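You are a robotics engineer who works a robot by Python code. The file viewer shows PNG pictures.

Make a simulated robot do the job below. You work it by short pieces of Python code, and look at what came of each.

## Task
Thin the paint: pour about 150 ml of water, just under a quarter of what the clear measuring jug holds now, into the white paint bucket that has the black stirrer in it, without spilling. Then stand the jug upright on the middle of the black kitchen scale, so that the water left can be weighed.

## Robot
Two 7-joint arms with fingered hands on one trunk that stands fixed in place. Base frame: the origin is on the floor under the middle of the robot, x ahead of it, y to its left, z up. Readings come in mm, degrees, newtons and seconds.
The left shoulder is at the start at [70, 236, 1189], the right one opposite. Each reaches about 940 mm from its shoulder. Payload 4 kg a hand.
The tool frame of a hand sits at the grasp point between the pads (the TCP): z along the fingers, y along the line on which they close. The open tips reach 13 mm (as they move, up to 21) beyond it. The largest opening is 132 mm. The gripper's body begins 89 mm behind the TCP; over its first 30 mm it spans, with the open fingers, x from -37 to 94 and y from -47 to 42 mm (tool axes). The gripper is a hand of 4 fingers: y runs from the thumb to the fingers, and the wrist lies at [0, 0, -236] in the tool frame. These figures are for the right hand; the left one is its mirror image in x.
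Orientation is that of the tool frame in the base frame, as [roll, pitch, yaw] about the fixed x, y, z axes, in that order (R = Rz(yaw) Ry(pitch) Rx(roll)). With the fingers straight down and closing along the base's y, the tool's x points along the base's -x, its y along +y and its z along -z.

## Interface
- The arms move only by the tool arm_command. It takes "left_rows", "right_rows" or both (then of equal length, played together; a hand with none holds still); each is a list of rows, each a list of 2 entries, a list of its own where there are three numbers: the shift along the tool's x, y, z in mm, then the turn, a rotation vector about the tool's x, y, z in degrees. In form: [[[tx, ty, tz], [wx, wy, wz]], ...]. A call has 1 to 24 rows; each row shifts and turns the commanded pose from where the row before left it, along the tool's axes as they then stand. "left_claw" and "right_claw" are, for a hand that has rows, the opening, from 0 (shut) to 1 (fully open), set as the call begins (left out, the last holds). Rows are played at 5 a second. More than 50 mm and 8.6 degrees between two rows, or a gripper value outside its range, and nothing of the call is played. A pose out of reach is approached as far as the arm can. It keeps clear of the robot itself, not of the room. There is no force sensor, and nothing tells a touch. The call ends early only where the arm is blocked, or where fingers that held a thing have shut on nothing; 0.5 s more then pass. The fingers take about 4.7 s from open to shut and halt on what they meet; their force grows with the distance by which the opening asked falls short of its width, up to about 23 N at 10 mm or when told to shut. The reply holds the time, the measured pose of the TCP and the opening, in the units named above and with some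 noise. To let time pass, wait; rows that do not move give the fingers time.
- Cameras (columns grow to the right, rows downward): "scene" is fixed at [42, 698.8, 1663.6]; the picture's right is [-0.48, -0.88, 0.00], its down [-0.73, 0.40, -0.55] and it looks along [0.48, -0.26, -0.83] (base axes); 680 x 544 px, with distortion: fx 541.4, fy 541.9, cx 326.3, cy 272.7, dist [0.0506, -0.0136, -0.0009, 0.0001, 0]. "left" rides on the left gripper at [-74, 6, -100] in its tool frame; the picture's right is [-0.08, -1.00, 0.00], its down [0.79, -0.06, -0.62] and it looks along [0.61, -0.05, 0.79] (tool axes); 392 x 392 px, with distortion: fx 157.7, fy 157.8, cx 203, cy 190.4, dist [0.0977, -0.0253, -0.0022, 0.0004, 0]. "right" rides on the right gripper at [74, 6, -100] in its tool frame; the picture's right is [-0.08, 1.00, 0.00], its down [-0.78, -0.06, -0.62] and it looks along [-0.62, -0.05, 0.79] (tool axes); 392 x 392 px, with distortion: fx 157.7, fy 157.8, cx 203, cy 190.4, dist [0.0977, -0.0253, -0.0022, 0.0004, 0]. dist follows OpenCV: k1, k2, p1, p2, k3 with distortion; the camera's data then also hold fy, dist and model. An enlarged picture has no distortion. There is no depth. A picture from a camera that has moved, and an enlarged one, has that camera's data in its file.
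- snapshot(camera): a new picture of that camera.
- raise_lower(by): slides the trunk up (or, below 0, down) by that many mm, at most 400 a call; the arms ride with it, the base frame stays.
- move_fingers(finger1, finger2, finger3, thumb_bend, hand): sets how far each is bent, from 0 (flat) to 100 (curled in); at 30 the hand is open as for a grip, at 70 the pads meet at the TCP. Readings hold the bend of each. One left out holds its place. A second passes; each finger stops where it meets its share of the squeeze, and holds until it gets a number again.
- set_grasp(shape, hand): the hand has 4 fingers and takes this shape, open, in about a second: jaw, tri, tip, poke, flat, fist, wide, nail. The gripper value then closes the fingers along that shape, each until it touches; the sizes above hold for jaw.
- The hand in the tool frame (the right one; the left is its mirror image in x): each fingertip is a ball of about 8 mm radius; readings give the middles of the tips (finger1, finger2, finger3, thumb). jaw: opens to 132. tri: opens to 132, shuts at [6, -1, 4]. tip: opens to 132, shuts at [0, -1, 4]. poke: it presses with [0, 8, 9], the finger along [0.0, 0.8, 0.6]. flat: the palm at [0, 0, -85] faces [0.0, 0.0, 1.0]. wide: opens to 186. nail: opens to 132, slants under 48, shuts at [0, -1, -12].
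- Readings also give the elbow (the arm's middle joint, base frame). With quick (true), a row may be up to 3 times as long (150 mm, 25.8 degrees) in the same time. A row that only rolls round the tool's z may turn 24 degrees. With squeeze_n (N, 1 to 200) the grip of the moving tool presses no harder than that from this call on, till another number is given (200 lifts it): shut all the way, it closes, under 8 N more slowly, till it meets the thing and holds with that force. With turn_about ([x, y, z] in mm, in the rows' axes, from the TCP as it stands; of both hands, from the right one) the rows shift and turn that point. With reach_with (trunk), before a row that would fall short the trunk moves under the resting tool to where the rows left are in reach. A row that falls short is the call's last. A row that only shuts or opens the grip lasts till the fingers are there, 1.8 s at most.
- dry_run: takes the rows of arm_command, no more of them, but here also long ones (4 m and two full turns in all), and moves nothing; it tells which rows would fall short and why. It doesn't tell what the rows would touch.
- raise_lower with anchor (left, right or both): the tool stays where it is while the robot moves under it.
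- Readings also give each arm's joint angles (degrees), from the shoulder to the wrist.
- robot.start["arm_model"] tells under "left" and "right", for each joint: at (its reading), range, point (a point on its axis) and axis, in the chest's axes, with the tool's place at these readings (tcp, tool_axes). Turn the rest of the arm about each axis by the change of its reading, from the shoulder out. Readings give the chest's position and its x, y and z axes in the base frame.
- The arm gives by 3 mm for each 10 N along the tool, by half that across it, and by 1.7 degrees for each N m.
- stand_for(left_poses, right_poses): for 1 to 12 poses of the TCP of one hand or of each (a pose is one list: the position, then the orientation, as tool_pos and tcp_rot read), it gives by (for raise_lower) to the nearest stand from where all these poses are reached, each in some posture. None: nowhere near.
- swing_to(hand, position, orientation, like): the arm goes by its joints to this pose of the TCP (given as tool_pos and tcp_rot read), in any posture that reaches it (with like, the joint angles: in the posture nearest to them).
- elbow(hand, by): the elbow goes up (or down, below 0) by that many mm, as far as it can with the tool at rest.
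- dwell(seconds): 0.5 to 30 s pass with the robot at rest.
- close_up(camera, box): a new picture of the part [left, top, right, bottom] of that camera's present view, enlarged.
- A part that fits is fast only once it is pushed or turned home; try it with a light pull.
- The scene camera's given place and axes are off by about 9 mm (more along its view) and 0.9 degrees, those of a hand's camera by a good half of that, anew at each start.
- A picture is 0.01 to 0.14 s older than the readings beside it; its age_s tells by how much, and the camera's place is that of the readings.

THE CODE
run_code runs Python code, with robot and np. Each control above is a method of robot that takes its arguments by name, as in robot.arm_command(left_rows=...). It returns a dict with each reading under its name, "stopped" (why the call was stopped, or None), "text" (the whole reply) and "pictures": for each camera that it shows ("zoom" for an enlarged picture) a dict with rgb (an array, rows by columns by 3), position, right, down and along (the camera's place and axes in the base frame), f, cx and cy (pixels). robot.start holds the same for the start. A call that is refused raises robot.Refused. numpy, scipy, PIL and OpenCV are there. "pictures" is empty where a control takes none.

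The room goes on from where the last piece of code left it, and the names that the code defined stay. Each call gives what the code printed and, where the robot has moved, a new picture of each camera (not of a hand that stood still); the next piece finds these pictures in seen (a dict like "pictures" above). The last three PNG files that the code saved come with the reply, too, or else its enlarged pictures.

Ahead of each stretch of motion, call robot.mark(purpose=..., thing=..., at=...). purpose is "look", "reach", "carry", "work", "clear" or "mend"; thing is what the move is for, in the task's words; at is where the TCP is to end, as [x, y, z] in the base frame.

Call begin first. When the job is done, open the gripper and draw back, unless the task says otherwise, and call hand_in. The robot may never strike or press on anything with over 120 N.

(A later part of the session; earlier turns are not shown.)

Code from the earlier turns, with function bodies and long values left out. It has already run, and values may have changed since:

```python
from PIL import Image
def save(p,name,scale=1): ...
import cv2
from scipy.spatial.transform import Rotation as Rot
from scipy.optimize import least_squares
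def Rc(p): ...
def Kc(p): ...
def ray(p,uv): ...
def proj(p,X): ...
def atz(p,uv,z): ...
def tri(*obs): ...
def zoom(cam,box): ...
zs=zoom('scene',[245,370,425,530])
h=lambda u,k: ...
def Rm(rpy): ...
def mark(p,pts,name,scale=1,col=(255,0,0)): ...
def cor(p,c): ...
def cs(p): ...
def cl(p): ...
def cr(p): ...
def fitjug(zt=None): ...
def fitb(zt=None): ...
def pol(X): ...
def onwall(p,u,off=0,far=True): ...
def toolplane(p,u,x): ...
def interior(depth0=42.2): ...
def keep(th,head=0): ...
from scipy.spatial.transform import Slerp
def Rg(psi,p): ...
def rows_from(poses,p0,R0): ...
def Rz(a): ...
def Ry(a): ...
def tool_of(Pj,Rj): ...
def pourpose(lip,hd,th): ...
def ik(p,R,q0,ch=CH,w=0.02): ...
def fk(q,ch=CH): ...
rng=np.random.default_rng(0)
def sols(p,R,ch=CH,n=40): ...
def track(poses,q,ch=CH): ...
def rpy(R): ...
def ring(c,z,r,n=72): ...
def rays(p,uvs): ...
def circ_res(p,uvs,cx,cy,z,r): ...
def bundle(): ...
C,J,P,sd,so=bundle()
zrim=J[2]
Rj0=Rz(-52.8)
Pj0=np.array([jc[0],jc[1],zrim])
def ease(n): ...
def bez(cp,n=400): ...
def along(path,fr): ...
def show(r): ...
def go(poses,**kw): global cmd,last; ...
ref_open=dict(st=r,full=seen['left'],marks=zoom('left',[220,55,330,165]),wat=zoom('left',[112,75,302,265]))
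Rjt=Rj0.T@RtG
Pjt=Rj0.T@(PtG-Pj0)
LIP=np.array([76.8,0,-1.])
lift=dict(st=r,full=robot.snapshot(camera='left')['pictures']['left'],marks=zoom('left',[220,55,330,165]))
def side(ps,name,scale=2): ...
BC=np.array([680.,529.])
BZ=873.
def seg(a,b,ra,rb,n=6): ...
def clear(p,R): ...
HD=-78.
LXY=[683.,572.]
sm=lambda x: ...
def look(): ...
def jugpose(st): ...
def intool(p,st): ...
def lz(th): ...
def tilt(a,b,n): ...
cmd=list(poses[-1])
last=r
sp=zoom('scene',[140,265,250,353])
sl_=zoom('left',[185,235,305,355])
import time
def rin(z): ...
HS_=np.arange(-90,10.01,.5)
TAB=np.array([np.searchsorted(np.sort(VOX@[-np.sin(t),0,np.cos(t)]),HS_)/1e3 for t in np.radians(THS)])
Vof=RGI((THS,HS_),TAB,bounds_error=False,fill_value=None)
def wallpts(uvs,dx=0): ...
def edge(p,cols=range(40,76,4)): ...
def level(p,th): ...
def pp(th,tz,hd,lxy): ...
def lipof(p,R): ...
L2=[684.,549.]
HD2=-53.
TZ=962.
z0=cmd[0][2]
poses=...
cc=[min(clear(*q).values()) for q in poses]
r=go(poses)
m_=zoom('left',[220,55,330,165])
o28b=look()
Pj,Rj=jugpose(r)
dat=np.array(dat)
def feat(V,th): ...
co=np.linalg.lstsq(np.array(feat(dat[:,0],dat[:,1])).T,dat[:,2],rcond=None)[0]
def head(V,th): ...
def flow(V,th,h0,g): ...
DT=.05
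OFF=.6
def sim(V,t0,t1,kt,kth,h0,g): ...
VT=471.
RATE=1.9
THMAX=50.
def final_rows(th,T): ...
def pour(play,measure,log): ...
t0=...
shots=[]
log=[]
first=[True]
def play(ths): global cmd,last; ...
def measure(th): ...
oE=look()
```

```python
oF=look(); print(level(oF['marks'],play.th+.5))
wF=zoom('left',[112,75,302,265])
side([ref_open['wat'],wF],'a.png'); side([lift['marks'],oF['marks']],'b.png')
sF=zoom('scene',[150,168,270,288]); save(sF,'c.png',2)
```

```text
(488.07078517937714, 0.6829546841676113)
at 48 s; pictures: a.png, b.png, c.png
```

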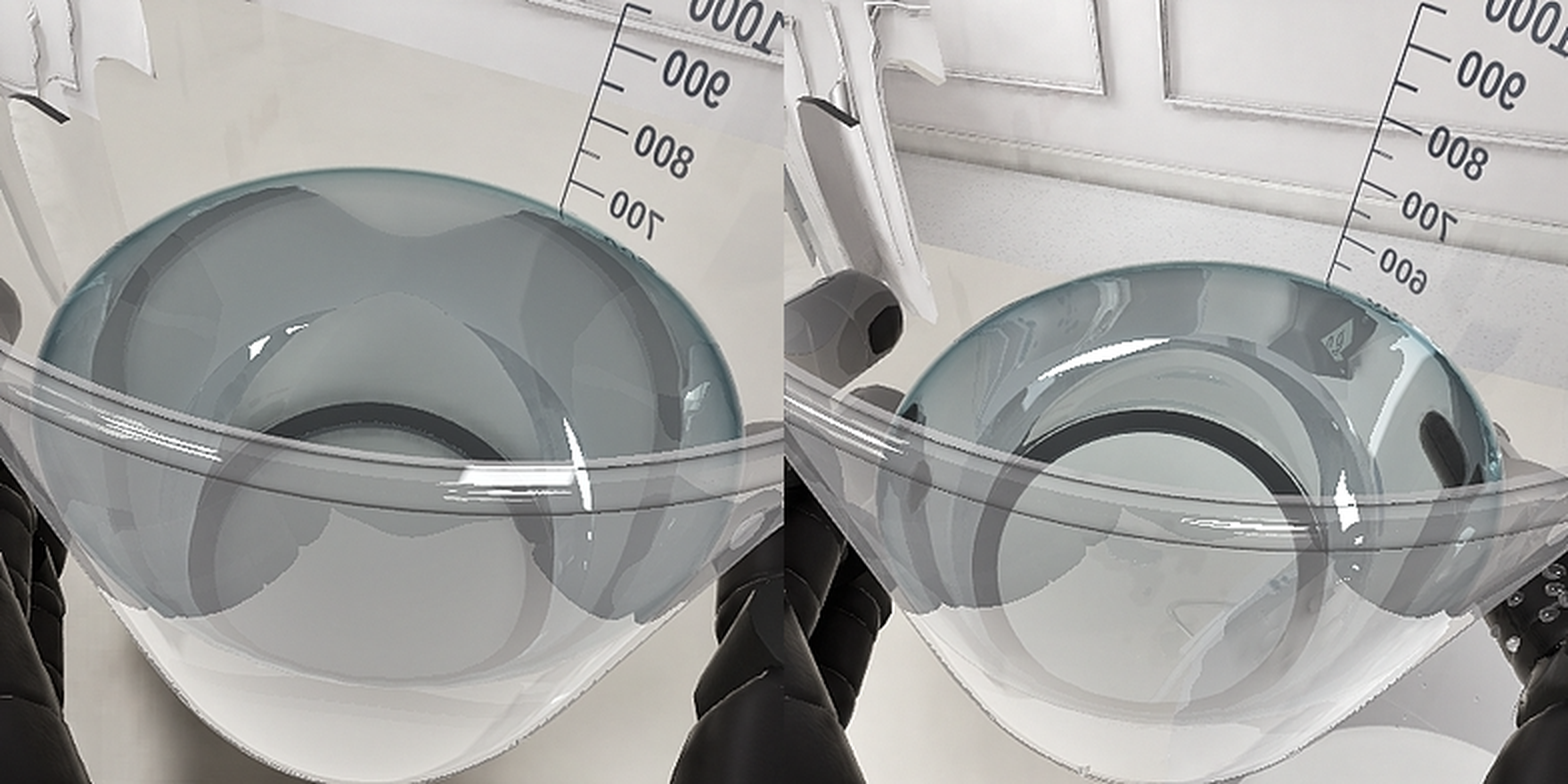

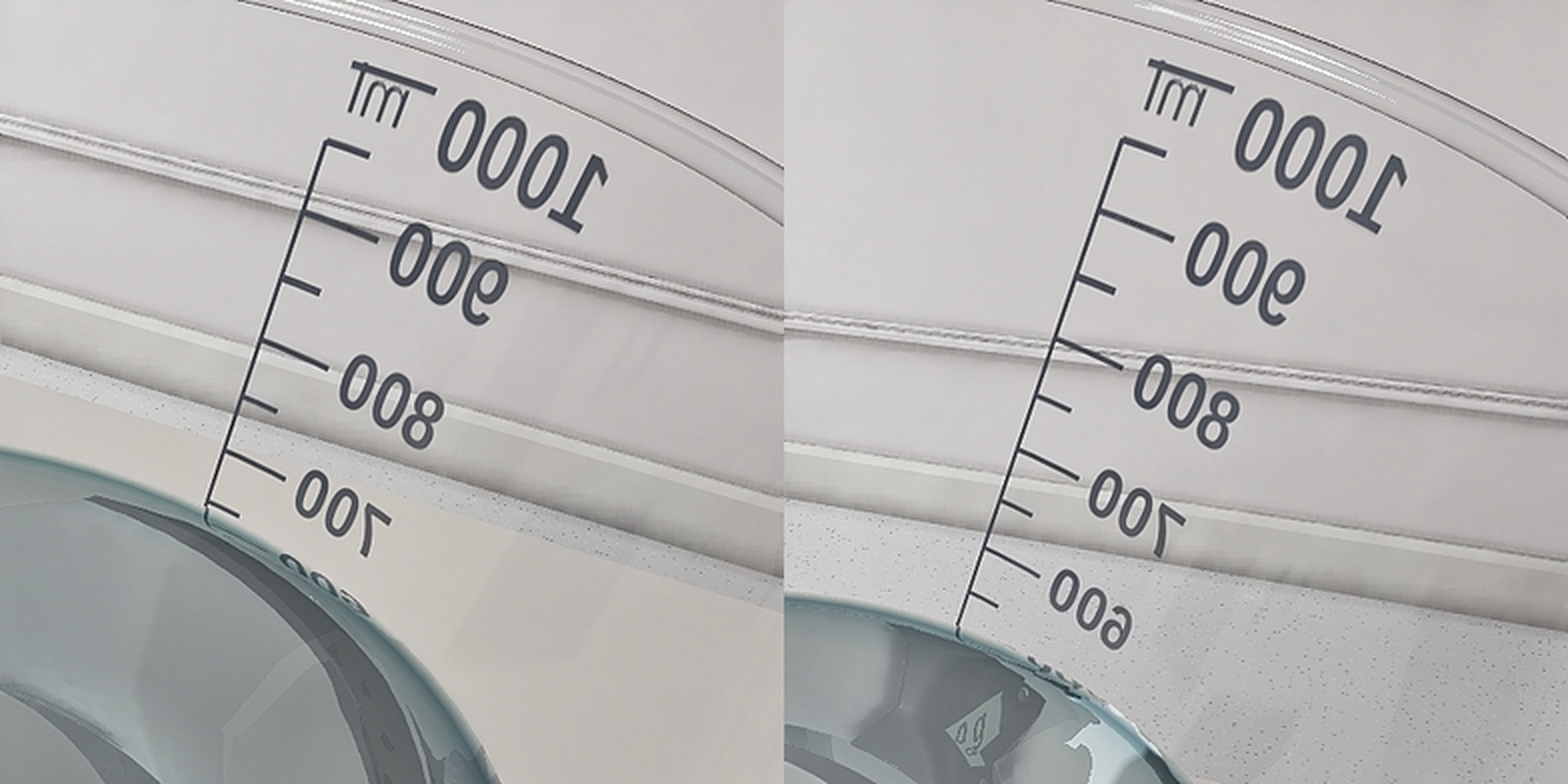

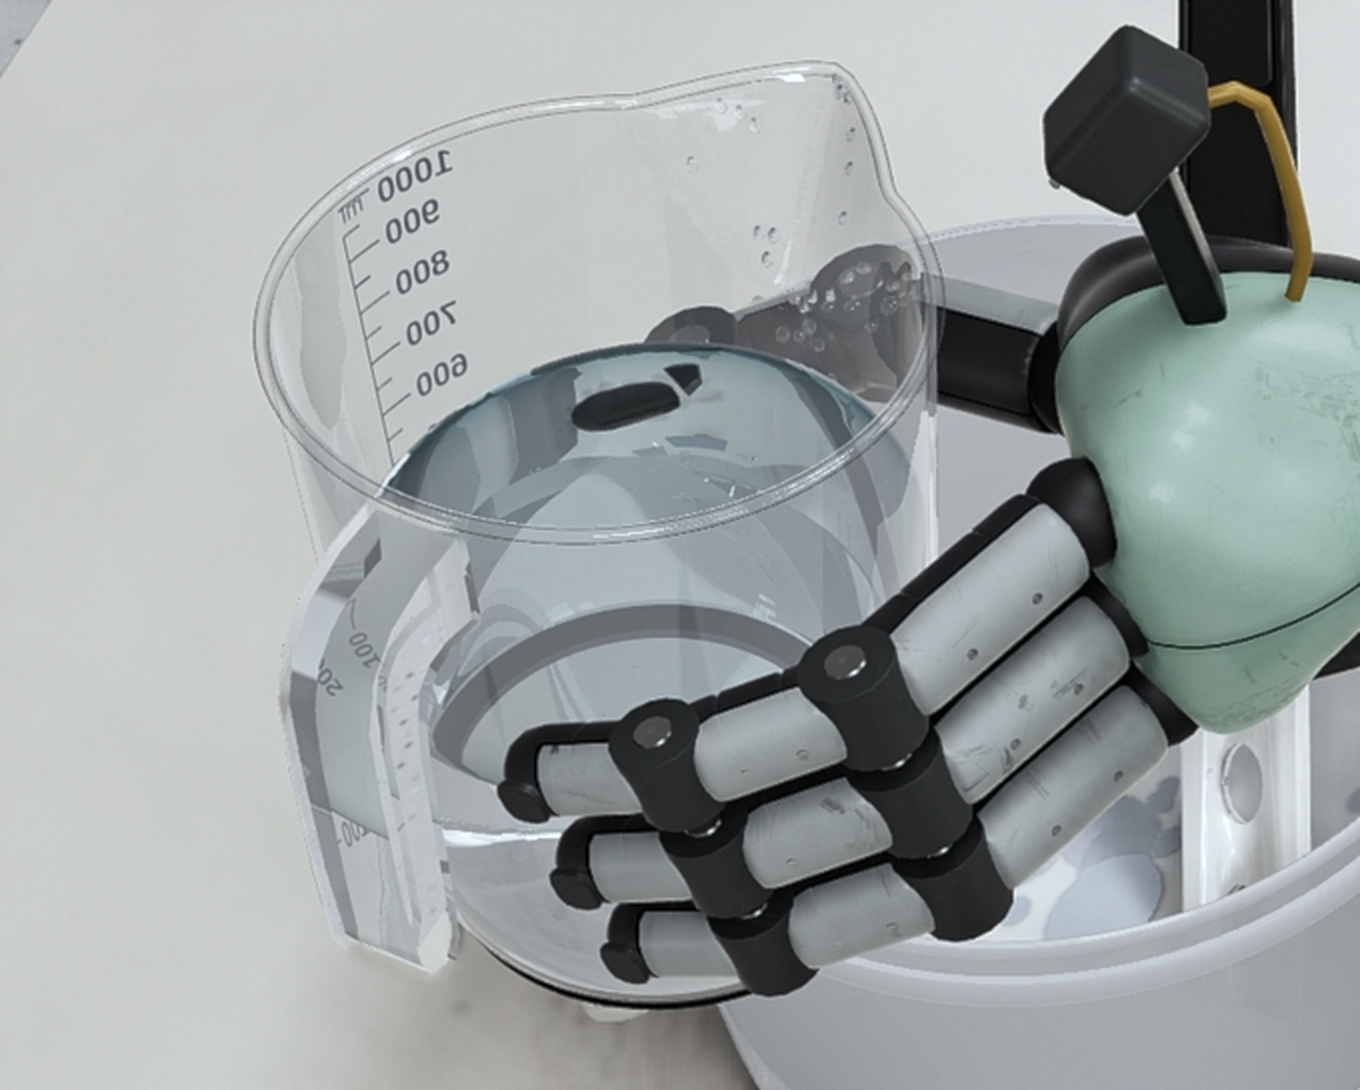

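```python
from scipy.ndimage import map_coordinates as mapc, gaussian_filter as gf
def prof(img,u,n,rng_):
    tt=np.array([-n[1],n[0]]); return np.mean([mapc(img,[u[1]+rng_*n[1]+k*tt[1],u[0]+rng_*n[0]+k*tt[0]],order=1,mode='nearest') for k in (-2,-1,0,1,2)],0)
def curve(poly,step=8):
    from scipy.interpolate import CubicSpline
    poly=np.array(poly,float); d=np.r_[0,np.cumsum(np.linalg.norm(np.diff(poly,axis=0),axis=1))]; c=CubicSpline(d,poly); t=np.arange(0,d[-1],step)
    T=c(t,1);T/=np.linalg.norm(T,axis=1)[:,None]; return c(t),np.c_[-T[:,1],T[:,0]]
def wateredge(p,poly):
    im=p['rgb'].astype(float); L=im[...,0]; out=[]; rr=np.arange(-7,7.01,.25)
    for u,n in zip(*curve(h(poly,2))):
        v=prof(L,u,n,rr); a=v[:10].mean(); b=v[24:48].min(); i=np.argmax(v<a-.35*(a-b)); out.append(u+rr[i]*n)
    return np.array(out)
def darkline(p,poly,k=2,w=3.5):
    L=p['rgb'].astype(float).mean(2); D=gf(L,.6)-gf(L,2); out=[]; rr=np.arange(-w,w+.01,.25)
    for u,n in zip(*curve(h(poly,k),12)): out.append(u+rr[np.argmin(prof(D,u,n,rr))]*n)
    return np.array(out)
w0=wateredge(ref_open['wat'],[(47,335),(100,257),(200,195),(360,167),(480,181),(600,230),(690,310),(738,405)])
w1=wateredge(wF,[(x-784,y) for x,y in [(905,400),(970,328),(1060,281),(1190,261),(1300,276),(1400,317),(1465,375),(1502,450)]])
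r0=darkline(ref_open['wat'],[(5,414),(200,478),(380,507),(500,514),(650,510),(775,492)])
r1=darkline(wF,[(x-784,y) for x,y in [(789,425),(984,498),(1164,537),(1300,550),(1430,547),(1560,529)]])
ims=[]
for p,a,b in [(ref_open['wat'],w0,r0),(wF,w1,r1)]:
    im=cv2.resize(p['rgb'].astype(np.uint8),None,fx=2,fy=2,interpolation=cv2.INTER_CUBIC)
    for u in np.vstack([a,b]): cv2.circle(im,tuple(int(round(x)) for x in (u+.5)*2-.5),1,(255,0,0),-1)
    ims.append(im)
Image.fromarray(np.hstack(ims)).save('a.png')
# mark features by template matching
def dark(p): L=p['rgb'].astype(np.float32).mean(2); return np.clip(165-L,0,90)
D0,D1=dark(ref_open['marks']),dark(oF['marks']); f0=[];f1=[]
for c in [(188,46),(230,72),(285,92),(166,76),(205,128),(240,145),(155,107),(192,200),(135,172),(168,247),(116,226)]:
    T_=D0[c[1]-13:c[1]+14,c[0]-13:c[0]+14]; S_=D1[c[1]-19:c[1]+20,c[0]-13:c[0]+30]
    M=cv2.resize(cv2.matchTemplate(S_,T_,cv2.TM_CCOEFF_NORMED),None,fx=8,fy=8,interpolation=cv2.INTER_CUBIC); j,i=np.unravel_index(M.argmax(),M.shape)
    f0.append(c); f1.append((c[0]+(i+.5)/8-.5,c[1]-6+(j+.5)/8-.5))
f0=np.array(f0,float);f1=np.array(f1); print(f1-f0)
def injug(p,Pj,Rj):
    q=dict(p); q['position']=Rj.T@(p['position']-Pj)
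    for k in ('right','down','along'): q[k]=Rj.T@p[k]
    return q
def cone(p,uvs,off=0):
    o,v=rays(p,uvs); k=.066; r0=rin(o[2])+off
    a=v[:,0]**2+v[:,1]**2-(k*v[:,2])**2; b=2*(o[0]*v[:,0]+o[1]*v[:,1]-r0*k*v[:,2]); c=o[0]**2+o[1]**2-r0**2
    return o+v*((-b+np.sqrt(np.maximum(b*b-4*a*c,0)))/(2*a))[:,None]
# same measured hand pose for all pictures of one state
def samecam(p,ref): q=dict(p); [q.__setitem__(k,ref[k]) for k in ('position','right','down','along')]; return cl(q)
c0m=injug(samecam(ref_open['marks'],ref_open['wat']),Pj0,Rj0); c0w=injug(cl(ref_open['wat']),Pj0,Rj0); c0f=injug(samecam(ref_open['full'],ref_open['wat']),Pj0,Rj0)
F3=cone(c0m,f0,2); rim0=np.array(circ_res(c0w,r0,0,0,-2.5,0)); print('rim r',rim0.mean(),rim0.std())
W0=cone(c0w,w0); print('z water ref',W0[::4,2])
PjF,RjF=jugpose(last)
def posed(x): return PjF+RjF@x[:3],RjF@Rot.from_rotvec(np.radians(x[3:6])).as_matrix()
def resF(x):
    Pj,Rj=posed(x); r=list((proj(injug(samecam(oF['marks'],wF),Pj,Rj),F3)-f1).ravel()/.3)
    r+=list((np.array(circ_res(injug(cl(wF),Pj,Rj),r1,0,0,-2.5,0))-np.interp(r1[:,0],r0[:,0],rim0))/.15)
    r+=list((RjF.T@(Pj+Rj@[0,0,-72]-PjF)-[.7,0,-72])/.6)
    return r
xF=least_squares(resF,np.zeros(6),loss='soft_l1').x
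with np.printoptions(precision=2): print('shift in hand',xF)
Pj,Rj=posed(xF); up=Rj[2]; W1=cone(injug(cl(wF),Pj,Rj),w1); za=W1@up/up[2]; print('up',np.degrees(up[:2]),'axis z',za[::4])
az0=np.degrees(np.arctan2(W0[:,1],W0[:,0]))%360; az1=np.degrees(np.arctan2(W1[:,1],W1[:,0]))%360; print(az0[::4],az1[::4])
for a,b in [(60,100),(100,140),(140,180)]:
    z0_=np.median(W0[(az0>a)&(az0<b),2]); z1_=np.median(za[(az1>a)&(az1<b)]); print(a,b,z0_,z1_,Vof([0,z0_])-Vof([0,z1_]))
TK=cone(injug(samecam(oF['marks'],wF),Pj,Rj),[h((x-784,y),2) for x,y in [(1123,139),(1100,211),(1078,277),(1057,339),(1037,396),(1019,450),(1001,501),(985,548),(969,592)]],1.5); print(np.c_[TK,Vof(np.c_[np.zeros(9),TK[:,2]])])
```

```text
[[10.2 -0.3]
 [10.9  0.4]
 [11.9  1.4]
 [ 9.3 -0.3]
 [ 9.8  0.6]
 [10.1  1.7]
 [ 8.8 -0.1]
 [ 8.8  1.1]
 [ 7.8  0.1]
 [ 7.8  0.8]
 [ 7.1  0.2]]
rim r 58.33923657094317 0.2644497045825502
z water ref [-43.5 -43.7 -43.8 -43.9 -43.9 -43.8 -43.9 -43.8 -43.7 -43.7 -43.6 -43.4 -42.9 -42.3]
shift in hand [ 0.86 -0.13 -1.54  0.8   0.42  0.42]
up [-9.1  0.8] axis z [-61.9 -59.7 -59.5 -60.1 -60.  -60.2 -60.2 -60.4 -60.2 -60.6 -60.5 -57.1]
[215.7 200.7 186.  171.4 156.9 142.6 128.2 114.   99.7  85.4  71.1  56.5  41.6  26.4] [203.7 187.8 171.1 154.4 138.  121.8 105.7  89.6  73.5  57.6  41.6  23.8]
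60 100 -43.613537738716 -60.26011609646452 [140.1]
100 140 -43.846714295266366 -60.14587600381272 [137.1]
140 180 -43.90659203860649 -59.93024066057683 [134.9]
[[  4.6  55.8 -10.1 938.5]
 [  4.8  55.4 -15.7 884.3]
 [  4.8  55.1 -21.4 831.5]
 [  4.8  54.7 -27.1 778.8]
 [  4.8  54.3 -32.8 727.6]
 [  4.9  53.9 -38.6 676.8]
 [  4.8  53.5 -44.5 625.8]
 [  4.8  53.2 -50.3 576.3]
 [  4.7  52.8 -56.2 527. ]]
at 48 s; pictures: a.png
```

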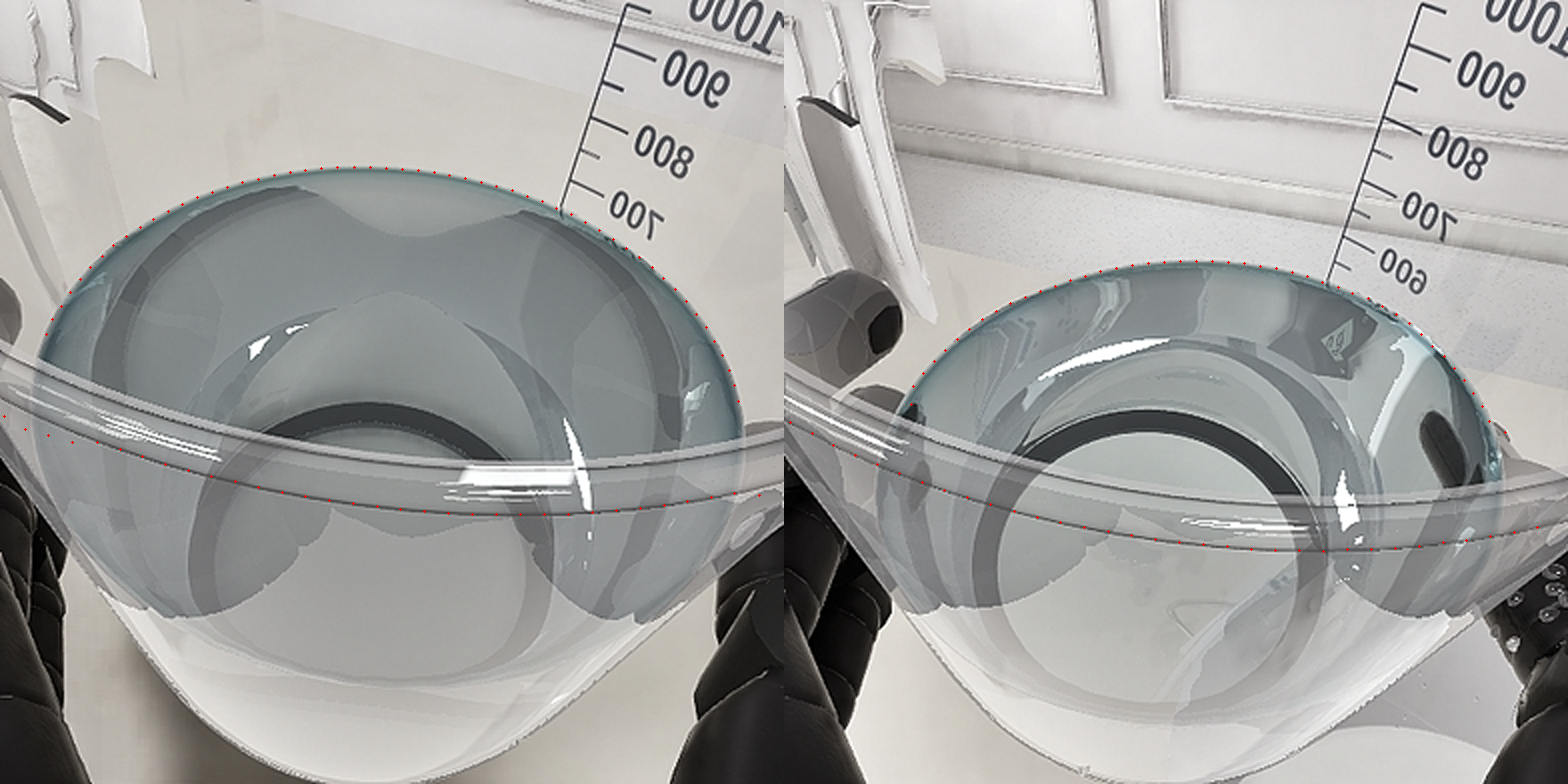

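```python
def knots(calls,settle):
    kt=[];kth=[];th=28.
    for te,rows in calls:
        n=len(rows); ts=te-.2*n-settle; kt+=list(ts+.2*np.arange(n+1)); kth+=[th]+list(rows); th=rows[-1]
    return kt,kth
c1=[33,39.5,41.3,42.3,43.2]; c2=list(43.2+2.185*np.sqrt(np.arange(1,4)/3)); c3=list(log[-1])
kt=list(42.8+.2*np.arange(6))+list(44.32+.2*np.arange(4))+list(45.35+.2*np.arange(10)); kth=[28]+c1+[c1[-1]]+c2+[c2[-1]]+c3
cands={'a':[38,43,46.3,46.3,38.3,30.3],'b':[38,44,46.5,45,37,29],'c':[38,44.5,46,46,38,30],'d':[38,44.5,47,47,39,31]}
for h0,g_ in [(3,1),(2,1),(3,1.3),(4,1.5),(4,2),(5,2.5)]:
    print(h0,g_,[round(float(sim(606.5,42.8,t,kt,kth,h0,g_)),1) for t in (44.25,45.25,48)],{k:round(488-float(sim(488.,0,2,.2*np.arange(6),v,h0,g_)),1) for k,v in cands.items()})
print([ (t,round(head(488,t+OFF),1)) for t in (36,38,40,42,46)])
```

```text
3 1 [572.9, 533.1, 503.1] {'a': 7.8, 'b': 7.2, 'c': 8.0, 'd': 10.7}
2 1 [567.5, 524.5, 493.0] {'a': 10.0, 'b': 9.4, 'c': 10.3, 'd': 13.4}
3 1.3 [565.5, 521.5, 490.5] {'a': 9.9, 'b': 9.2, 'c': 10.1, 'd': 13.6}
4 1.5 [567.5, 524.5, 494.5] {'a': 8.5, 'b': 7.8, 'c': 8.7, 'd': 12.1}
4 2 [558.7, 512.2, 481.9] {'a': 11.0, 'b': 10.1, 'c': 11.2, 'd': 15.5}
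5 2.5 [559.2, 513.2, 484.1] {'a': 9.9, 'b': 9.0, 'c': 10.0, 'd': 14.5}
[(36, np.float64(-4.4)), (38, np.float64(-1.2)), (40, np.float64(2.0)), (42, np.float64(5.1)), (46, np.float64(11.5))]
at 48 s; pictures: none, as the robot has not moved
```

```python
robot.mark(purpose='work',thing='pour the last of the 150 ml into the white paint bucket',at=[round(float(v)) for v in pp(8.8,TZ,HD2,L2)[0]])
play([12,17.5,24,31,38,44.5,47,46.8,38.8,30.8,22.8,16,11.3,8.8]); show(last)
oG=look(); print(level(oG['marks'],play.th+.5))
side([oF['marks'],oG['marks']],'a.png'); save(zoom('scene',[130,160,350,350]),'b.png',2)
```

```text
{'stopped': None, 'time_s': 50.9, 'left_tool_pos': [632.5, 619.4, 962.2], 'left_tcp_rot': [143.4, 77.3, -145.1], 'left_finger_gap': 96.9, 'left_bend': [40.0, 40.0, 41.0, 41.0], 'left_fingertips': [[-23.0, 56.5, 5.1], [-0.1, 57.1, 5.9], [23.1, 54.9, 5.1], [-0.4, -58.7, 4.0]], 'left_joint angles': [27.5, 4.6, 9.6, 70.1, 62.8, -13.4, 75.2], 'left_elbow': [255.7, 269.2, 996.9], 'chest position': [5.2, 2.3, 1288.7]}
(470.1922732078882, 0.7182367416527374)
at 51 s; pictures: scene, a.png, b.png
```

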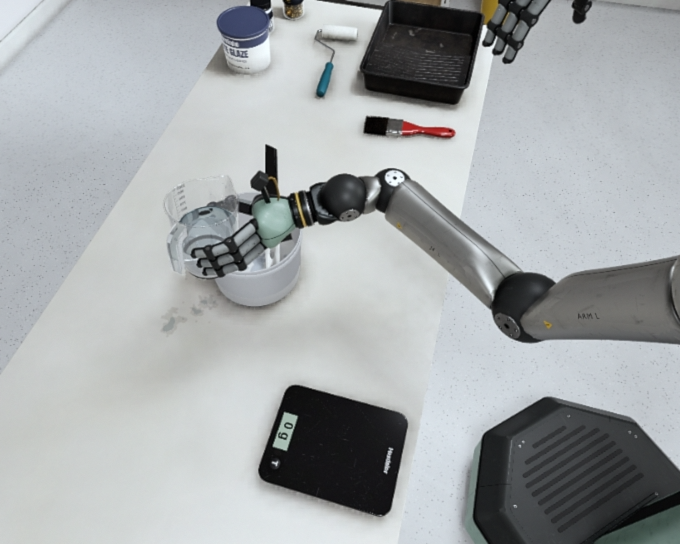

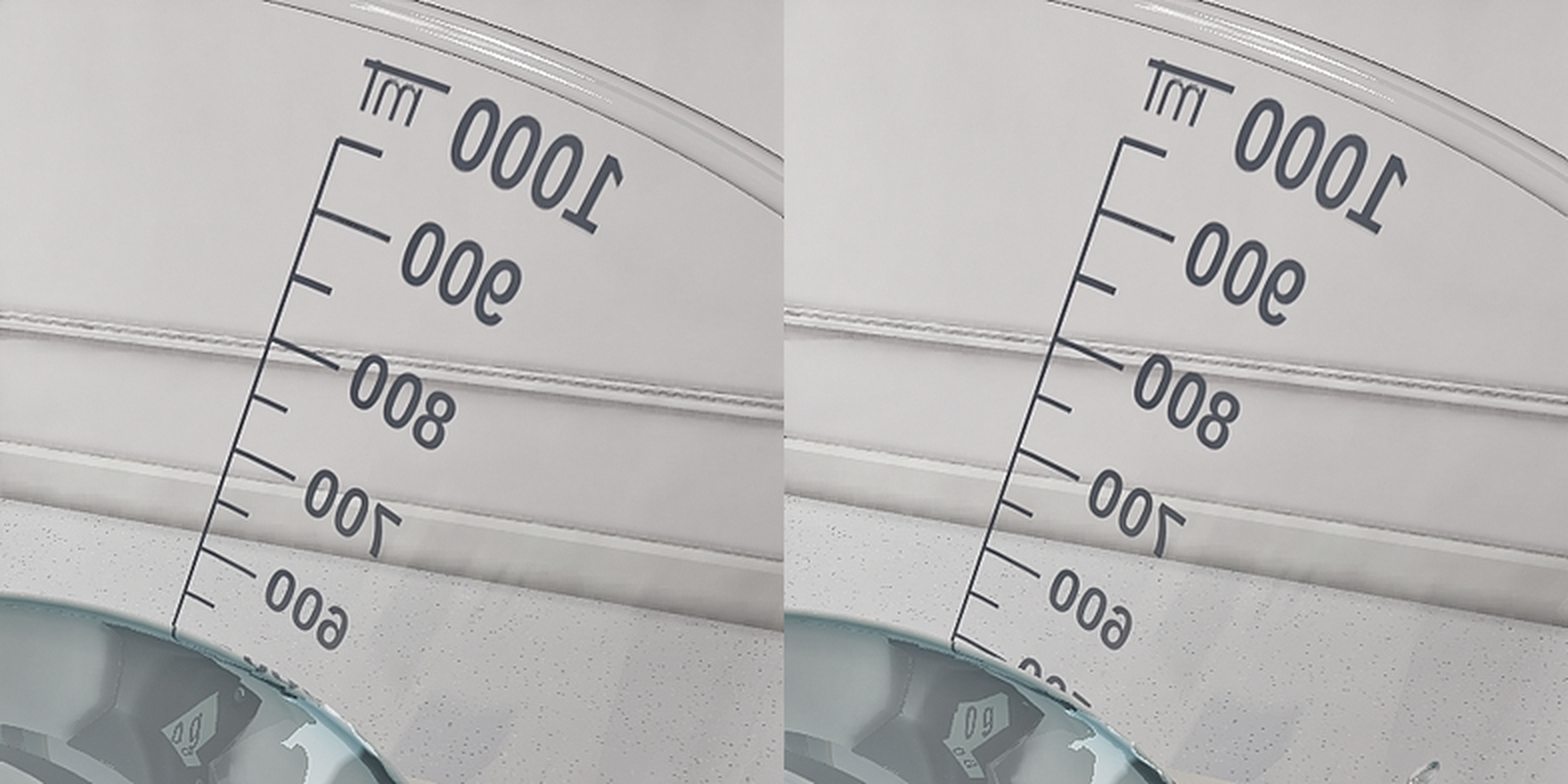

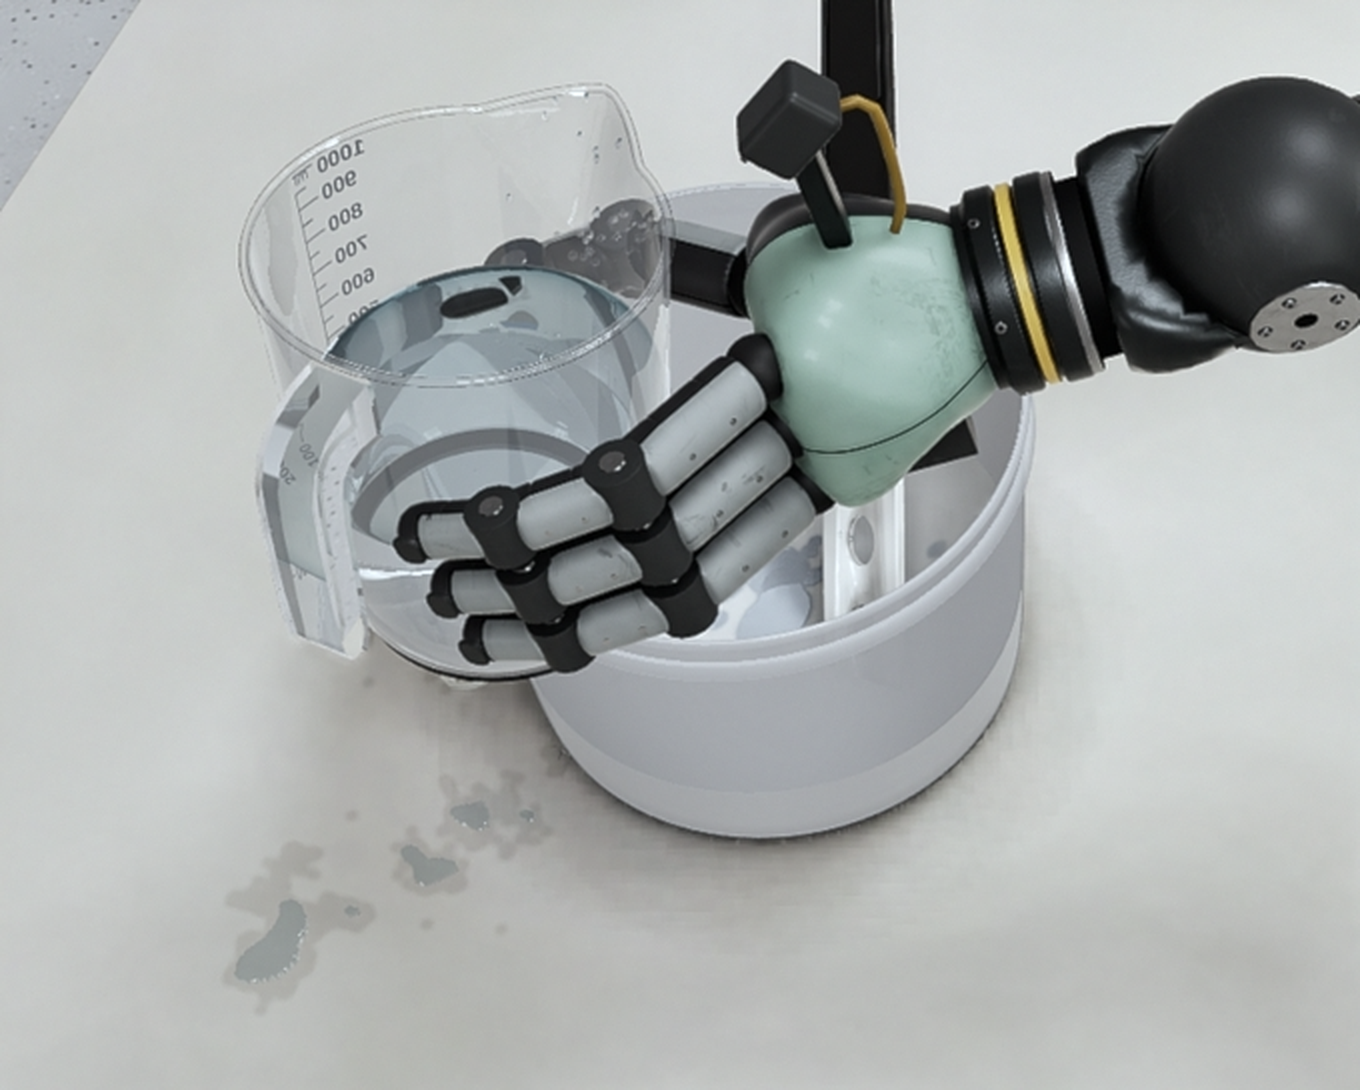

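```python
for a,b in [((451,567),(283,348)),((450,390),(413,268)),((588,591),(301,471))]: print('table',tri((cs(sp),h(a,1.7)),(cl(sl_),h(b,2))))
edges=[[(165,82),(78,335)],[(222,52),(560,143)],[(590,195),(533,462)],[(102,381),(470,492)]]
E=[[atz(cs(zs),u,755.2)[:2] for u in e] for e in edges]
def isect(a,b):
    t=np.linalg.solve(np.c_[a[1]-a[0],b[0]-b[1]],b[0]-a[0]); return a[0]+t[0]*(a[1]-a[0])
cn=np.array([isect(E[i],E[(i+1)%4]) for i in range(4)]); SC=cn.mean(0); print(cn,SC,np.linalg.norm(cn-np.roll(cn,1,0),axis=1))
dR=Rot.from_rotvec(np.radians(xF[3:6])).as_matrix(); Rjt2=dR.T@Rjt; Pjt2=dR.T@(Pjt-xF[:3])
for hs in (-70,-80,-90):
    Rj=Rz(hs); RS=Rj@Rjt2; PS=np.r_[SC,zrim+12]+Rj@Pjt2
    b=RS[:,2].copy()
    poses=[(PS+[100,50,120],RS),(PS+[0,0,25],RS),(PS,RS),(PS-100*b,RS),(PS-115*b+[0,0,40],RS)]
    print(hs,PS,robot.dry_run(left_rows=rows_from(poses,*cmd))['text'].split('\n')[0])
    track(poses,np.array(last['left_joint angles']),np.array(last['chest position']))
```

```text
table (array([648.3, 704.8, 739.1]), [0.2, 0.2])
table (array([684.1, 691.3, 739.7]), [0.3, 0.3])
table (array([631.2, 684.4, 738.8]), [0.2, 0.2])
[[424.3 586.4]
 [268.5 431.1]
 [149.1 552.3]
 [303.7 706.8]] [286.4 569.1] [170.4 220.  170.1 218.5]
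-70 [286.2 570.7 813. ] every row is in reach
[386.2 620.7 933. ] [-29.2   7.6  24.7 121.4  30.1 -31.4 102.3] 0.0 elbow [-70.4 294.6 975.9] wrist [249.2 439.4 998.2]
[286.2 570.7 838. ] [-43.3  -1.9  20.3 116.2  30.6  -9.7 109.1] 0.0 elbow [-145.5  234.8 1016. ] wrist [149.2 389.4 903.2]
[286.2 570.7 813. ] [-41.7  -1.9  19.8 111.4  30.6  -6.6 110.2] 0.0 elbow [-137.4  234.7 1009.8] wrist [149.2 389.4 878.2]
[228.3 494.  840.6] [-54.2 -11.2  12.5 122.4  33.6   0.5 105.7] 0.0 elbow [-188.   174.5 1064.2] wrist [ 91.3 312.7 905.7]
[219.6 482.5 884.7] [-59.6 -13.1  10.7 131.3  33.8  -1.8 103. ] 0.0 elbow [-205.7  162.5 1090.6] wrist [ 82.6 301.2 949.9]
-80 [286.5 570.7 813. ] every row is in reach
[386.5 620.7 933. ] [-36.4  11.4  31.  121.4  13.4 -27.1 115.5] 0.0 elbow [-107.   319.8 1001.5] wrist [220.1 465.9 998.2]
[286.5 570.7 838. ] [-47.8  -0.2  26.  115.5  16.9  -4.6 114.3] 0.0 elbow [-166.8  248.3 1034.7] wrist [120.1 415.9 903.2]
[286.5 570.7 813. ] [-45.9  -0.2  25.3 110.8  17.3  -1.4 114.1] 0.0 elbow [-158.   248.  1026.7] wrist [120.1 415.9 878.2]
[216.1 505.2 840.6] [-59.5  -9.5  20.8 121.1  18.8   5.5 111.9] 0.0 elbow [-210.4  189.3 1089.1] wrist [ 49.7 350.5 905.7]
[205.6 495.4 884.7] [-65.6 -11.4  20.4 129.6  18.3   3.1 111.8] 0.0 elbow [-228.3  177.4 1120.7] wrist [ 39.2 340.6 949.9]
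-90 [286.8 570.7 813. ] every row is in reach
[386.8 620.7 933. ] [-41.5  15.1  37.3 119.4  -0.4 -19.  125.1] 0.0 elbow [-128.9  344.5 1025.1] wrist [196.  497.1 998.2]
[286.8 570.7 838. ] [-50.6   2.4  31.8 113.3   4.4   2.  117.9] 0.0 elbow [-179.1  266.4 1048.5] wrist [ 96.  447.1 903.2]
[286.8 570.7 813. ] [-48.5   2.5  30.7 108.6   4.9   5.  116.8] 0.0 elbow [-170.   266.4 1039.4] wrist [ 96.  447.1 878.2]
[206.1 518.4 840.6] [-62.2  -6.6  29.4 117.7   5.3  12.3 116.3] 0.0 elbow [-222.5  211.  1103.2] wrist [ 15.3 394.9 905.7]
[194.  510.6 884.7] [-66.  -12.4  34.3 125.8  -1.   10.5 116.6] 0.0 elbow [-231.2  178.1 1125.8] wrist [  3.2 387.  949.9]
at 51 s; pictures: scene
```

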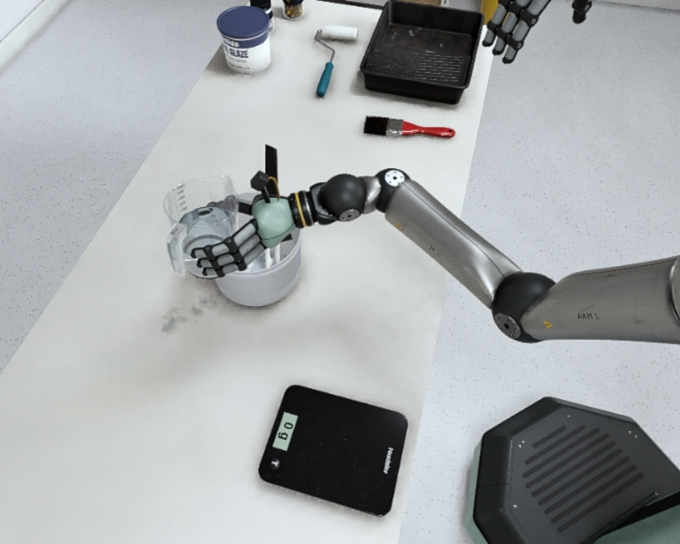

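```python
Rj=Rz(-75); RS=Rj@Rjt2; PS=np.r_[SC-[1.5,1.5],zrim+16]+Rj@Pjt2
p0=cmd[0].copy(); R0=cmd[1].copy(); pe=PS+[0,0,8]
path=bez([p0,p0+[-220,10,10],pe+[0,0,130],pe])
n=22; t=np.linspace(0,1,n+1)[1:]; fr=t**3*(10-15*t+6*t*t)*0.4+ease(n)*0.6; ps_=along(path,fr)
R_up=Rz(HD2)@Rjt2; sl=Slerp([0,1],Rot.from_matrix([R0,R_up]))
poses=[(p,Rz((-75-HD2)*f)@sl(sm(tt/.4)).as_matrix()) for p,f,tt in zip(ps_,fr,t)]
cc=[min(clear(*q).values()) for q in poses]; print(cc,PS); assert min(cc)>=15
robot.mark(purpose='carry',thing='jug to the middle of the black kitchen scale',at=[round(float(v)) for v in PS])
r=go(poses)
zz=zoom('scene',[235,360,455,536]); mark(cs(zz),np.vstack([ring(SC,755.2+8+2,44,36),ring(SC,zrim+24,57.9,36)]),'a.png',2)
zq=zoom('left',[112,75,332,295]); mark(cl(zq),P[:5],'b.png',2.5)
```

```text
[29, 30, 30, 31, 32, 34, 41, 57, 78, 101, 127, 153, 176, 195, 211, 222, 230, 235, 238, 240, 240, 240] [284.9 569.2 817. ]
{'stopped': None, 'time_s': 55.6, 'left_tool_pos': [285.2, 569.5, 825.3], 'left_tcp_rot': [179.8, 73.9, -132.3], 'left_finger_gap': 96.9, 'left_bend': [40.0, 40.0, 41.0, 41.0], 'left_fingertips': [[-23.0, 56.5, 5.1], [-0.1, 57.1, 5.9], [23.1, 54.9, 5.1], [-0.4, -58.7, 4.0]], 'left_joint angles': [-46.7, 2.1, 19.2, 114.1, 28.3, -6.4, 114.1], 'left_elbow': [-161.2, 260.4, 1032.1], 'chest position': [1.3, 2.0, 1289.8]}
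err [0.3 0.3 0.3] [-0.3 -0.1  0. ]
at 56 s; pictures: scene, left, a.png, b.png
```

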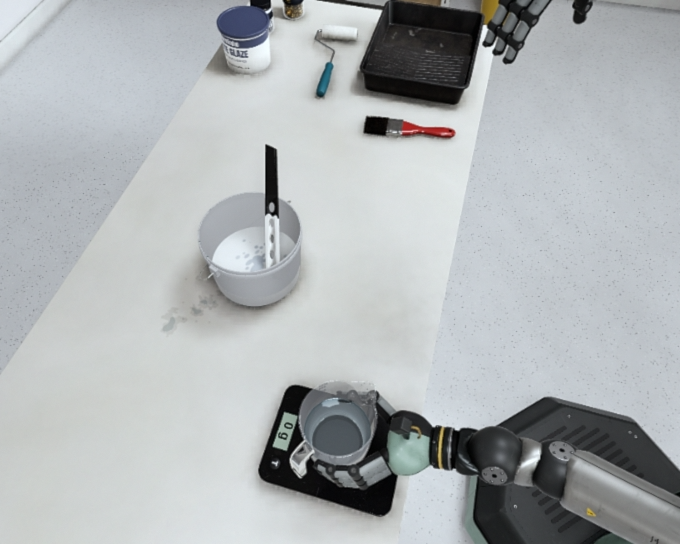

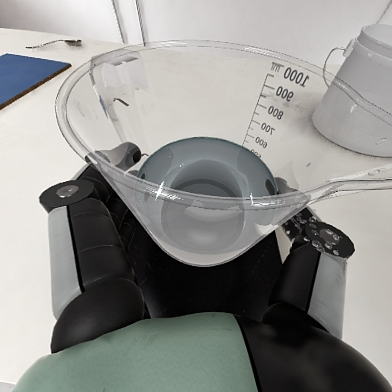

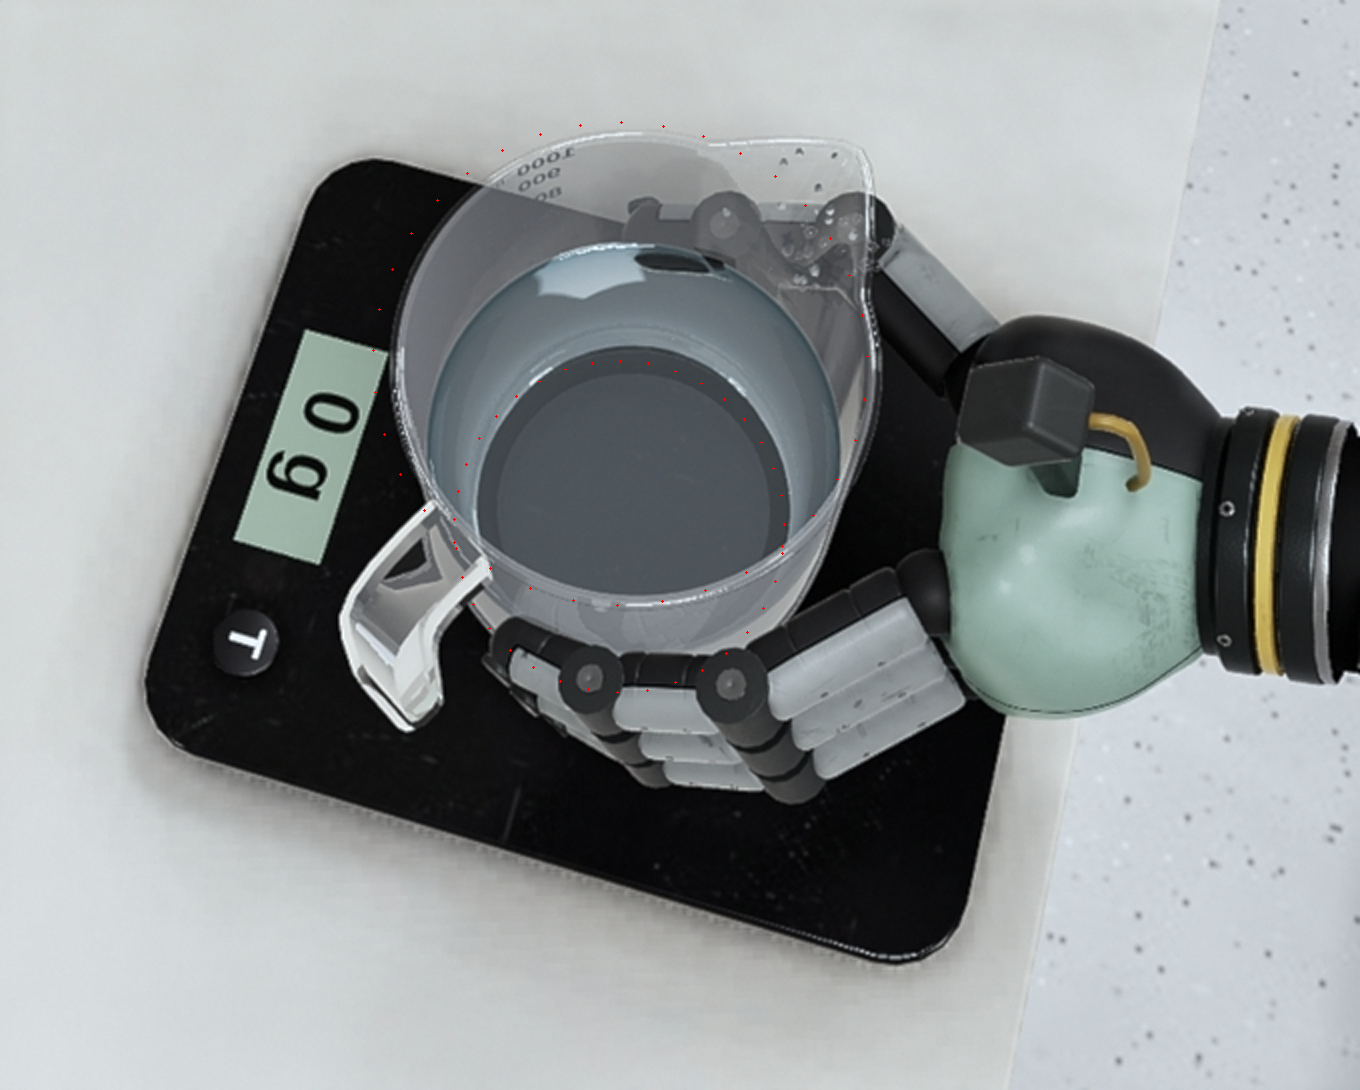

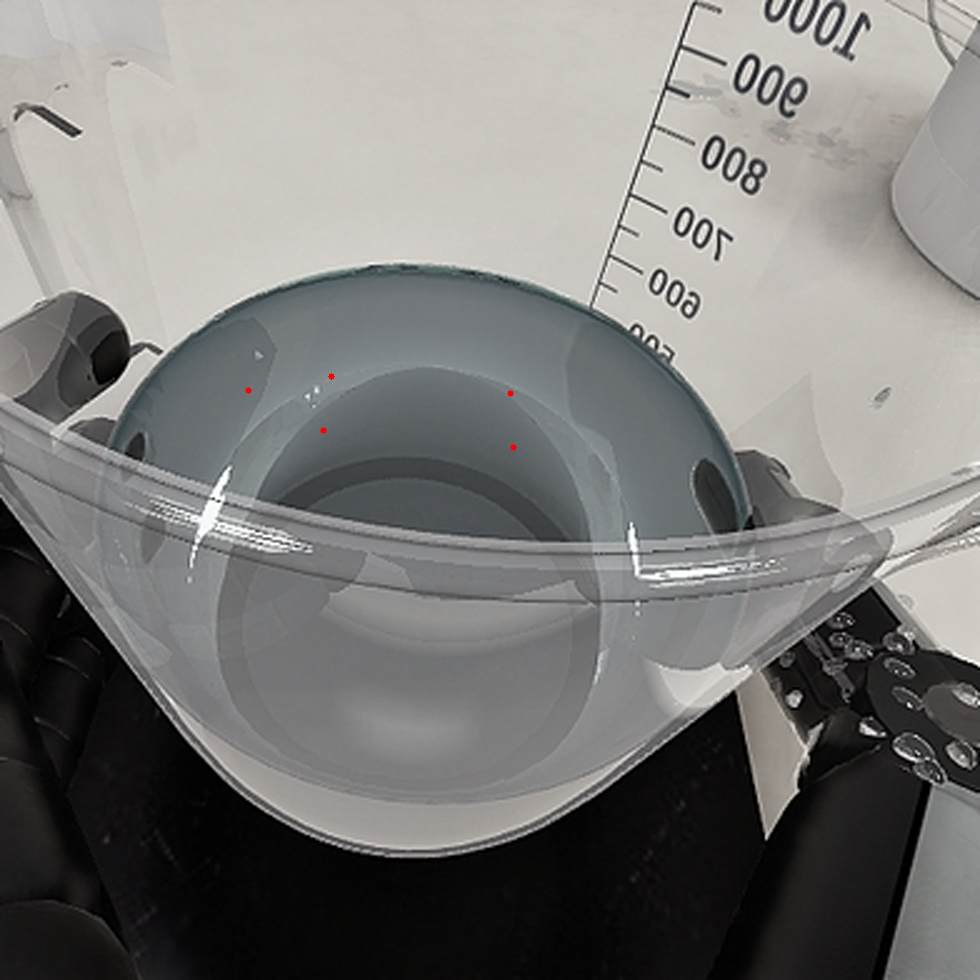

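```python
p0=cmd[0].copy(); pe=PS+[0.5,1.5,-0.5]
r=go([(p0+(pe-p0)*f,RS) for f in (0.35,0.65,0.87,1)])
save(zoom('scene',[235,360,455,536]),'a.png',1.5)
```

```text
{'stopped': None, 'time_s': 56.9, 'left_tool_pos': [283.8, 569.8, 817.1], 'left_tcp_rot': [179.4, 73.9, -132.5], 'left_finger_gap': 96.9, 'left_bend': [40.0, 40.0, 41.0, 41.0], 'left_fingertips': [[-23.0, 56.5, 5.1], [-0.1, 57.1, 5.9], [23.1, 54.9, 5.1], [-0.4, -58.7, 4.0]], 'left_joint angles': [-46.0, 2.1, 19.2, 112.5, 28.2, -5.5, 114.3], 'left_elbow': [-157.6, 260.5, 1028.6], 'chest position': [1.2, 1.7, 1289.8]}
err [-1.6 -0.9  0.6] [-0.2 -0.   0.2]
at 57 s; pictures: scene, left, a.png
```

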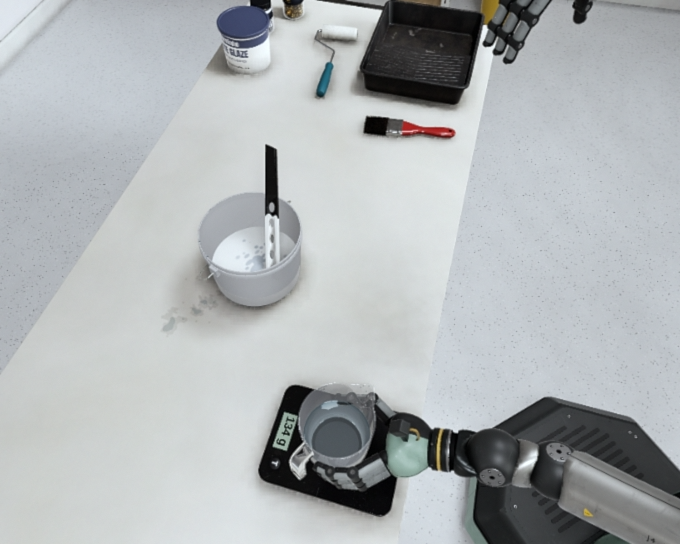

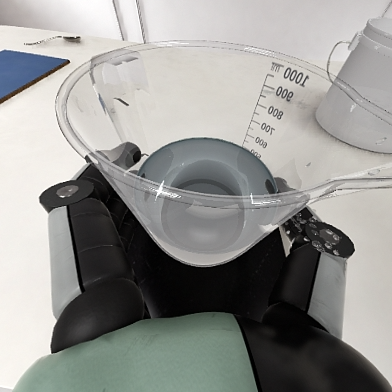

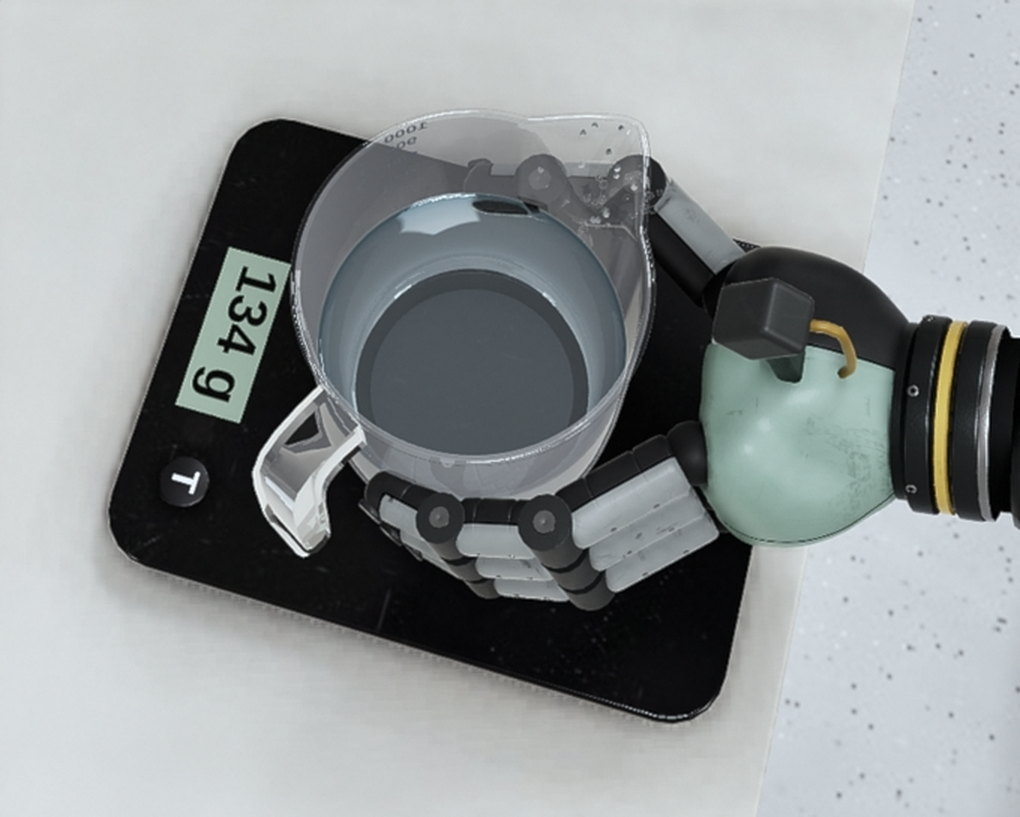

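```python
p0=cmd[0]+[0,0,-0.8]; b=RS[:,2]
path=np.vstack([bez([p0,p0-70*b]),bez([p0-70*b,p0-110*b,p0-128*b+[0,0,25]])[1:]])
ret=[(p,RS) for p in along(path,ease(10))]
print(robot.dry_run(left_rows=rows_from(ret,*cmd))['text'])
robot.mark(purpose='clear',thing='clear measuring jug',at=[round(float(v)) for v in ret[-1][0]])
r=robot.arm_command(left_rows=rows_from([(p0,RS)],*cmd)+[[[0,0,0],[0,0,0]]]*7,left_claw=1); cmd=[p0,RS]; last=r; show(r)
fin=zoom('left',[220,55,330,165]); print(level(ref_open['marks'],0),level(fin,0)); side([ref_open['marks'],fin],'b.png')
if r['left_finger_gap']>125: r=go(ret)
save(zoom('scene',[235,360,455,536]),'a.png',1.5); save(zoom('scene',[130,135,350,350]),'c.png',2)
```

```text
every row is in reach
left fingertips at the last pose, as now bent (base frame): [[168.0, 525.0, 898.0], [165.0, 521.0, 875.0], [161.0, 515.0, 853.0], [249.0, 443.0, 875.0]]
{'stopped': None, 'time_s': 60.4, 'left_tool_pos': [285.9, 570.2, 815.8], 'left_tcp_rot': [179.6, 73.8, -132.4], 'left_finger_gap': 131.9, 'left_bend': [30.0, 30.0, 30.0, 30.0], 'left_fingertips': [[-23.2, 74.1, 4.8], [0.2, 74.1, 5.1], [23.0, 73.2, 5.6], [0.1, -76.7, 3.7]], 'left_joint angles': [-45.7, 2.1, 19.2, 111.9, 28.2, -5.3, 114.4], 'left_elbow': [-157.0, 260.8, 1029.3], 'chest position': [1.2, 1.4, 1290.1]}
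(630.0953451618291, 0.8189680613366361) (497.5191406354747, 1.2555957065209704)
{'stopped': None, 'time_s': 62.9, 'left_tool_pos': [202.6, 479.4, 877.5], 'left_tcp_rot': [179.6, 73.8, -132.4], 'left_finger_gap': 131.9, 'left_bend': [30.0, 30.0, 30.0, 30.0], 'left_fingertips': [[-23.2, 74.1, 4.8], [0.2, 74.1, 5.1], [23.0, 73.2, 5.6], [0.1, -76.7, 3.7]], 'left_joint angles': [-65.4, -8.4, 10.1, 129.7, 32.4, 2.3, 109.1], 'left_elbow': [-230.6, 190.5, 1114.1], 'chest position': [0.2, 1.4, 1290.1]}
err [-0.3  0.1  1.5] [-0.3 -0.   0.1]
at 63 s; pictures: scene, left, b.png, a.png, c.png
```

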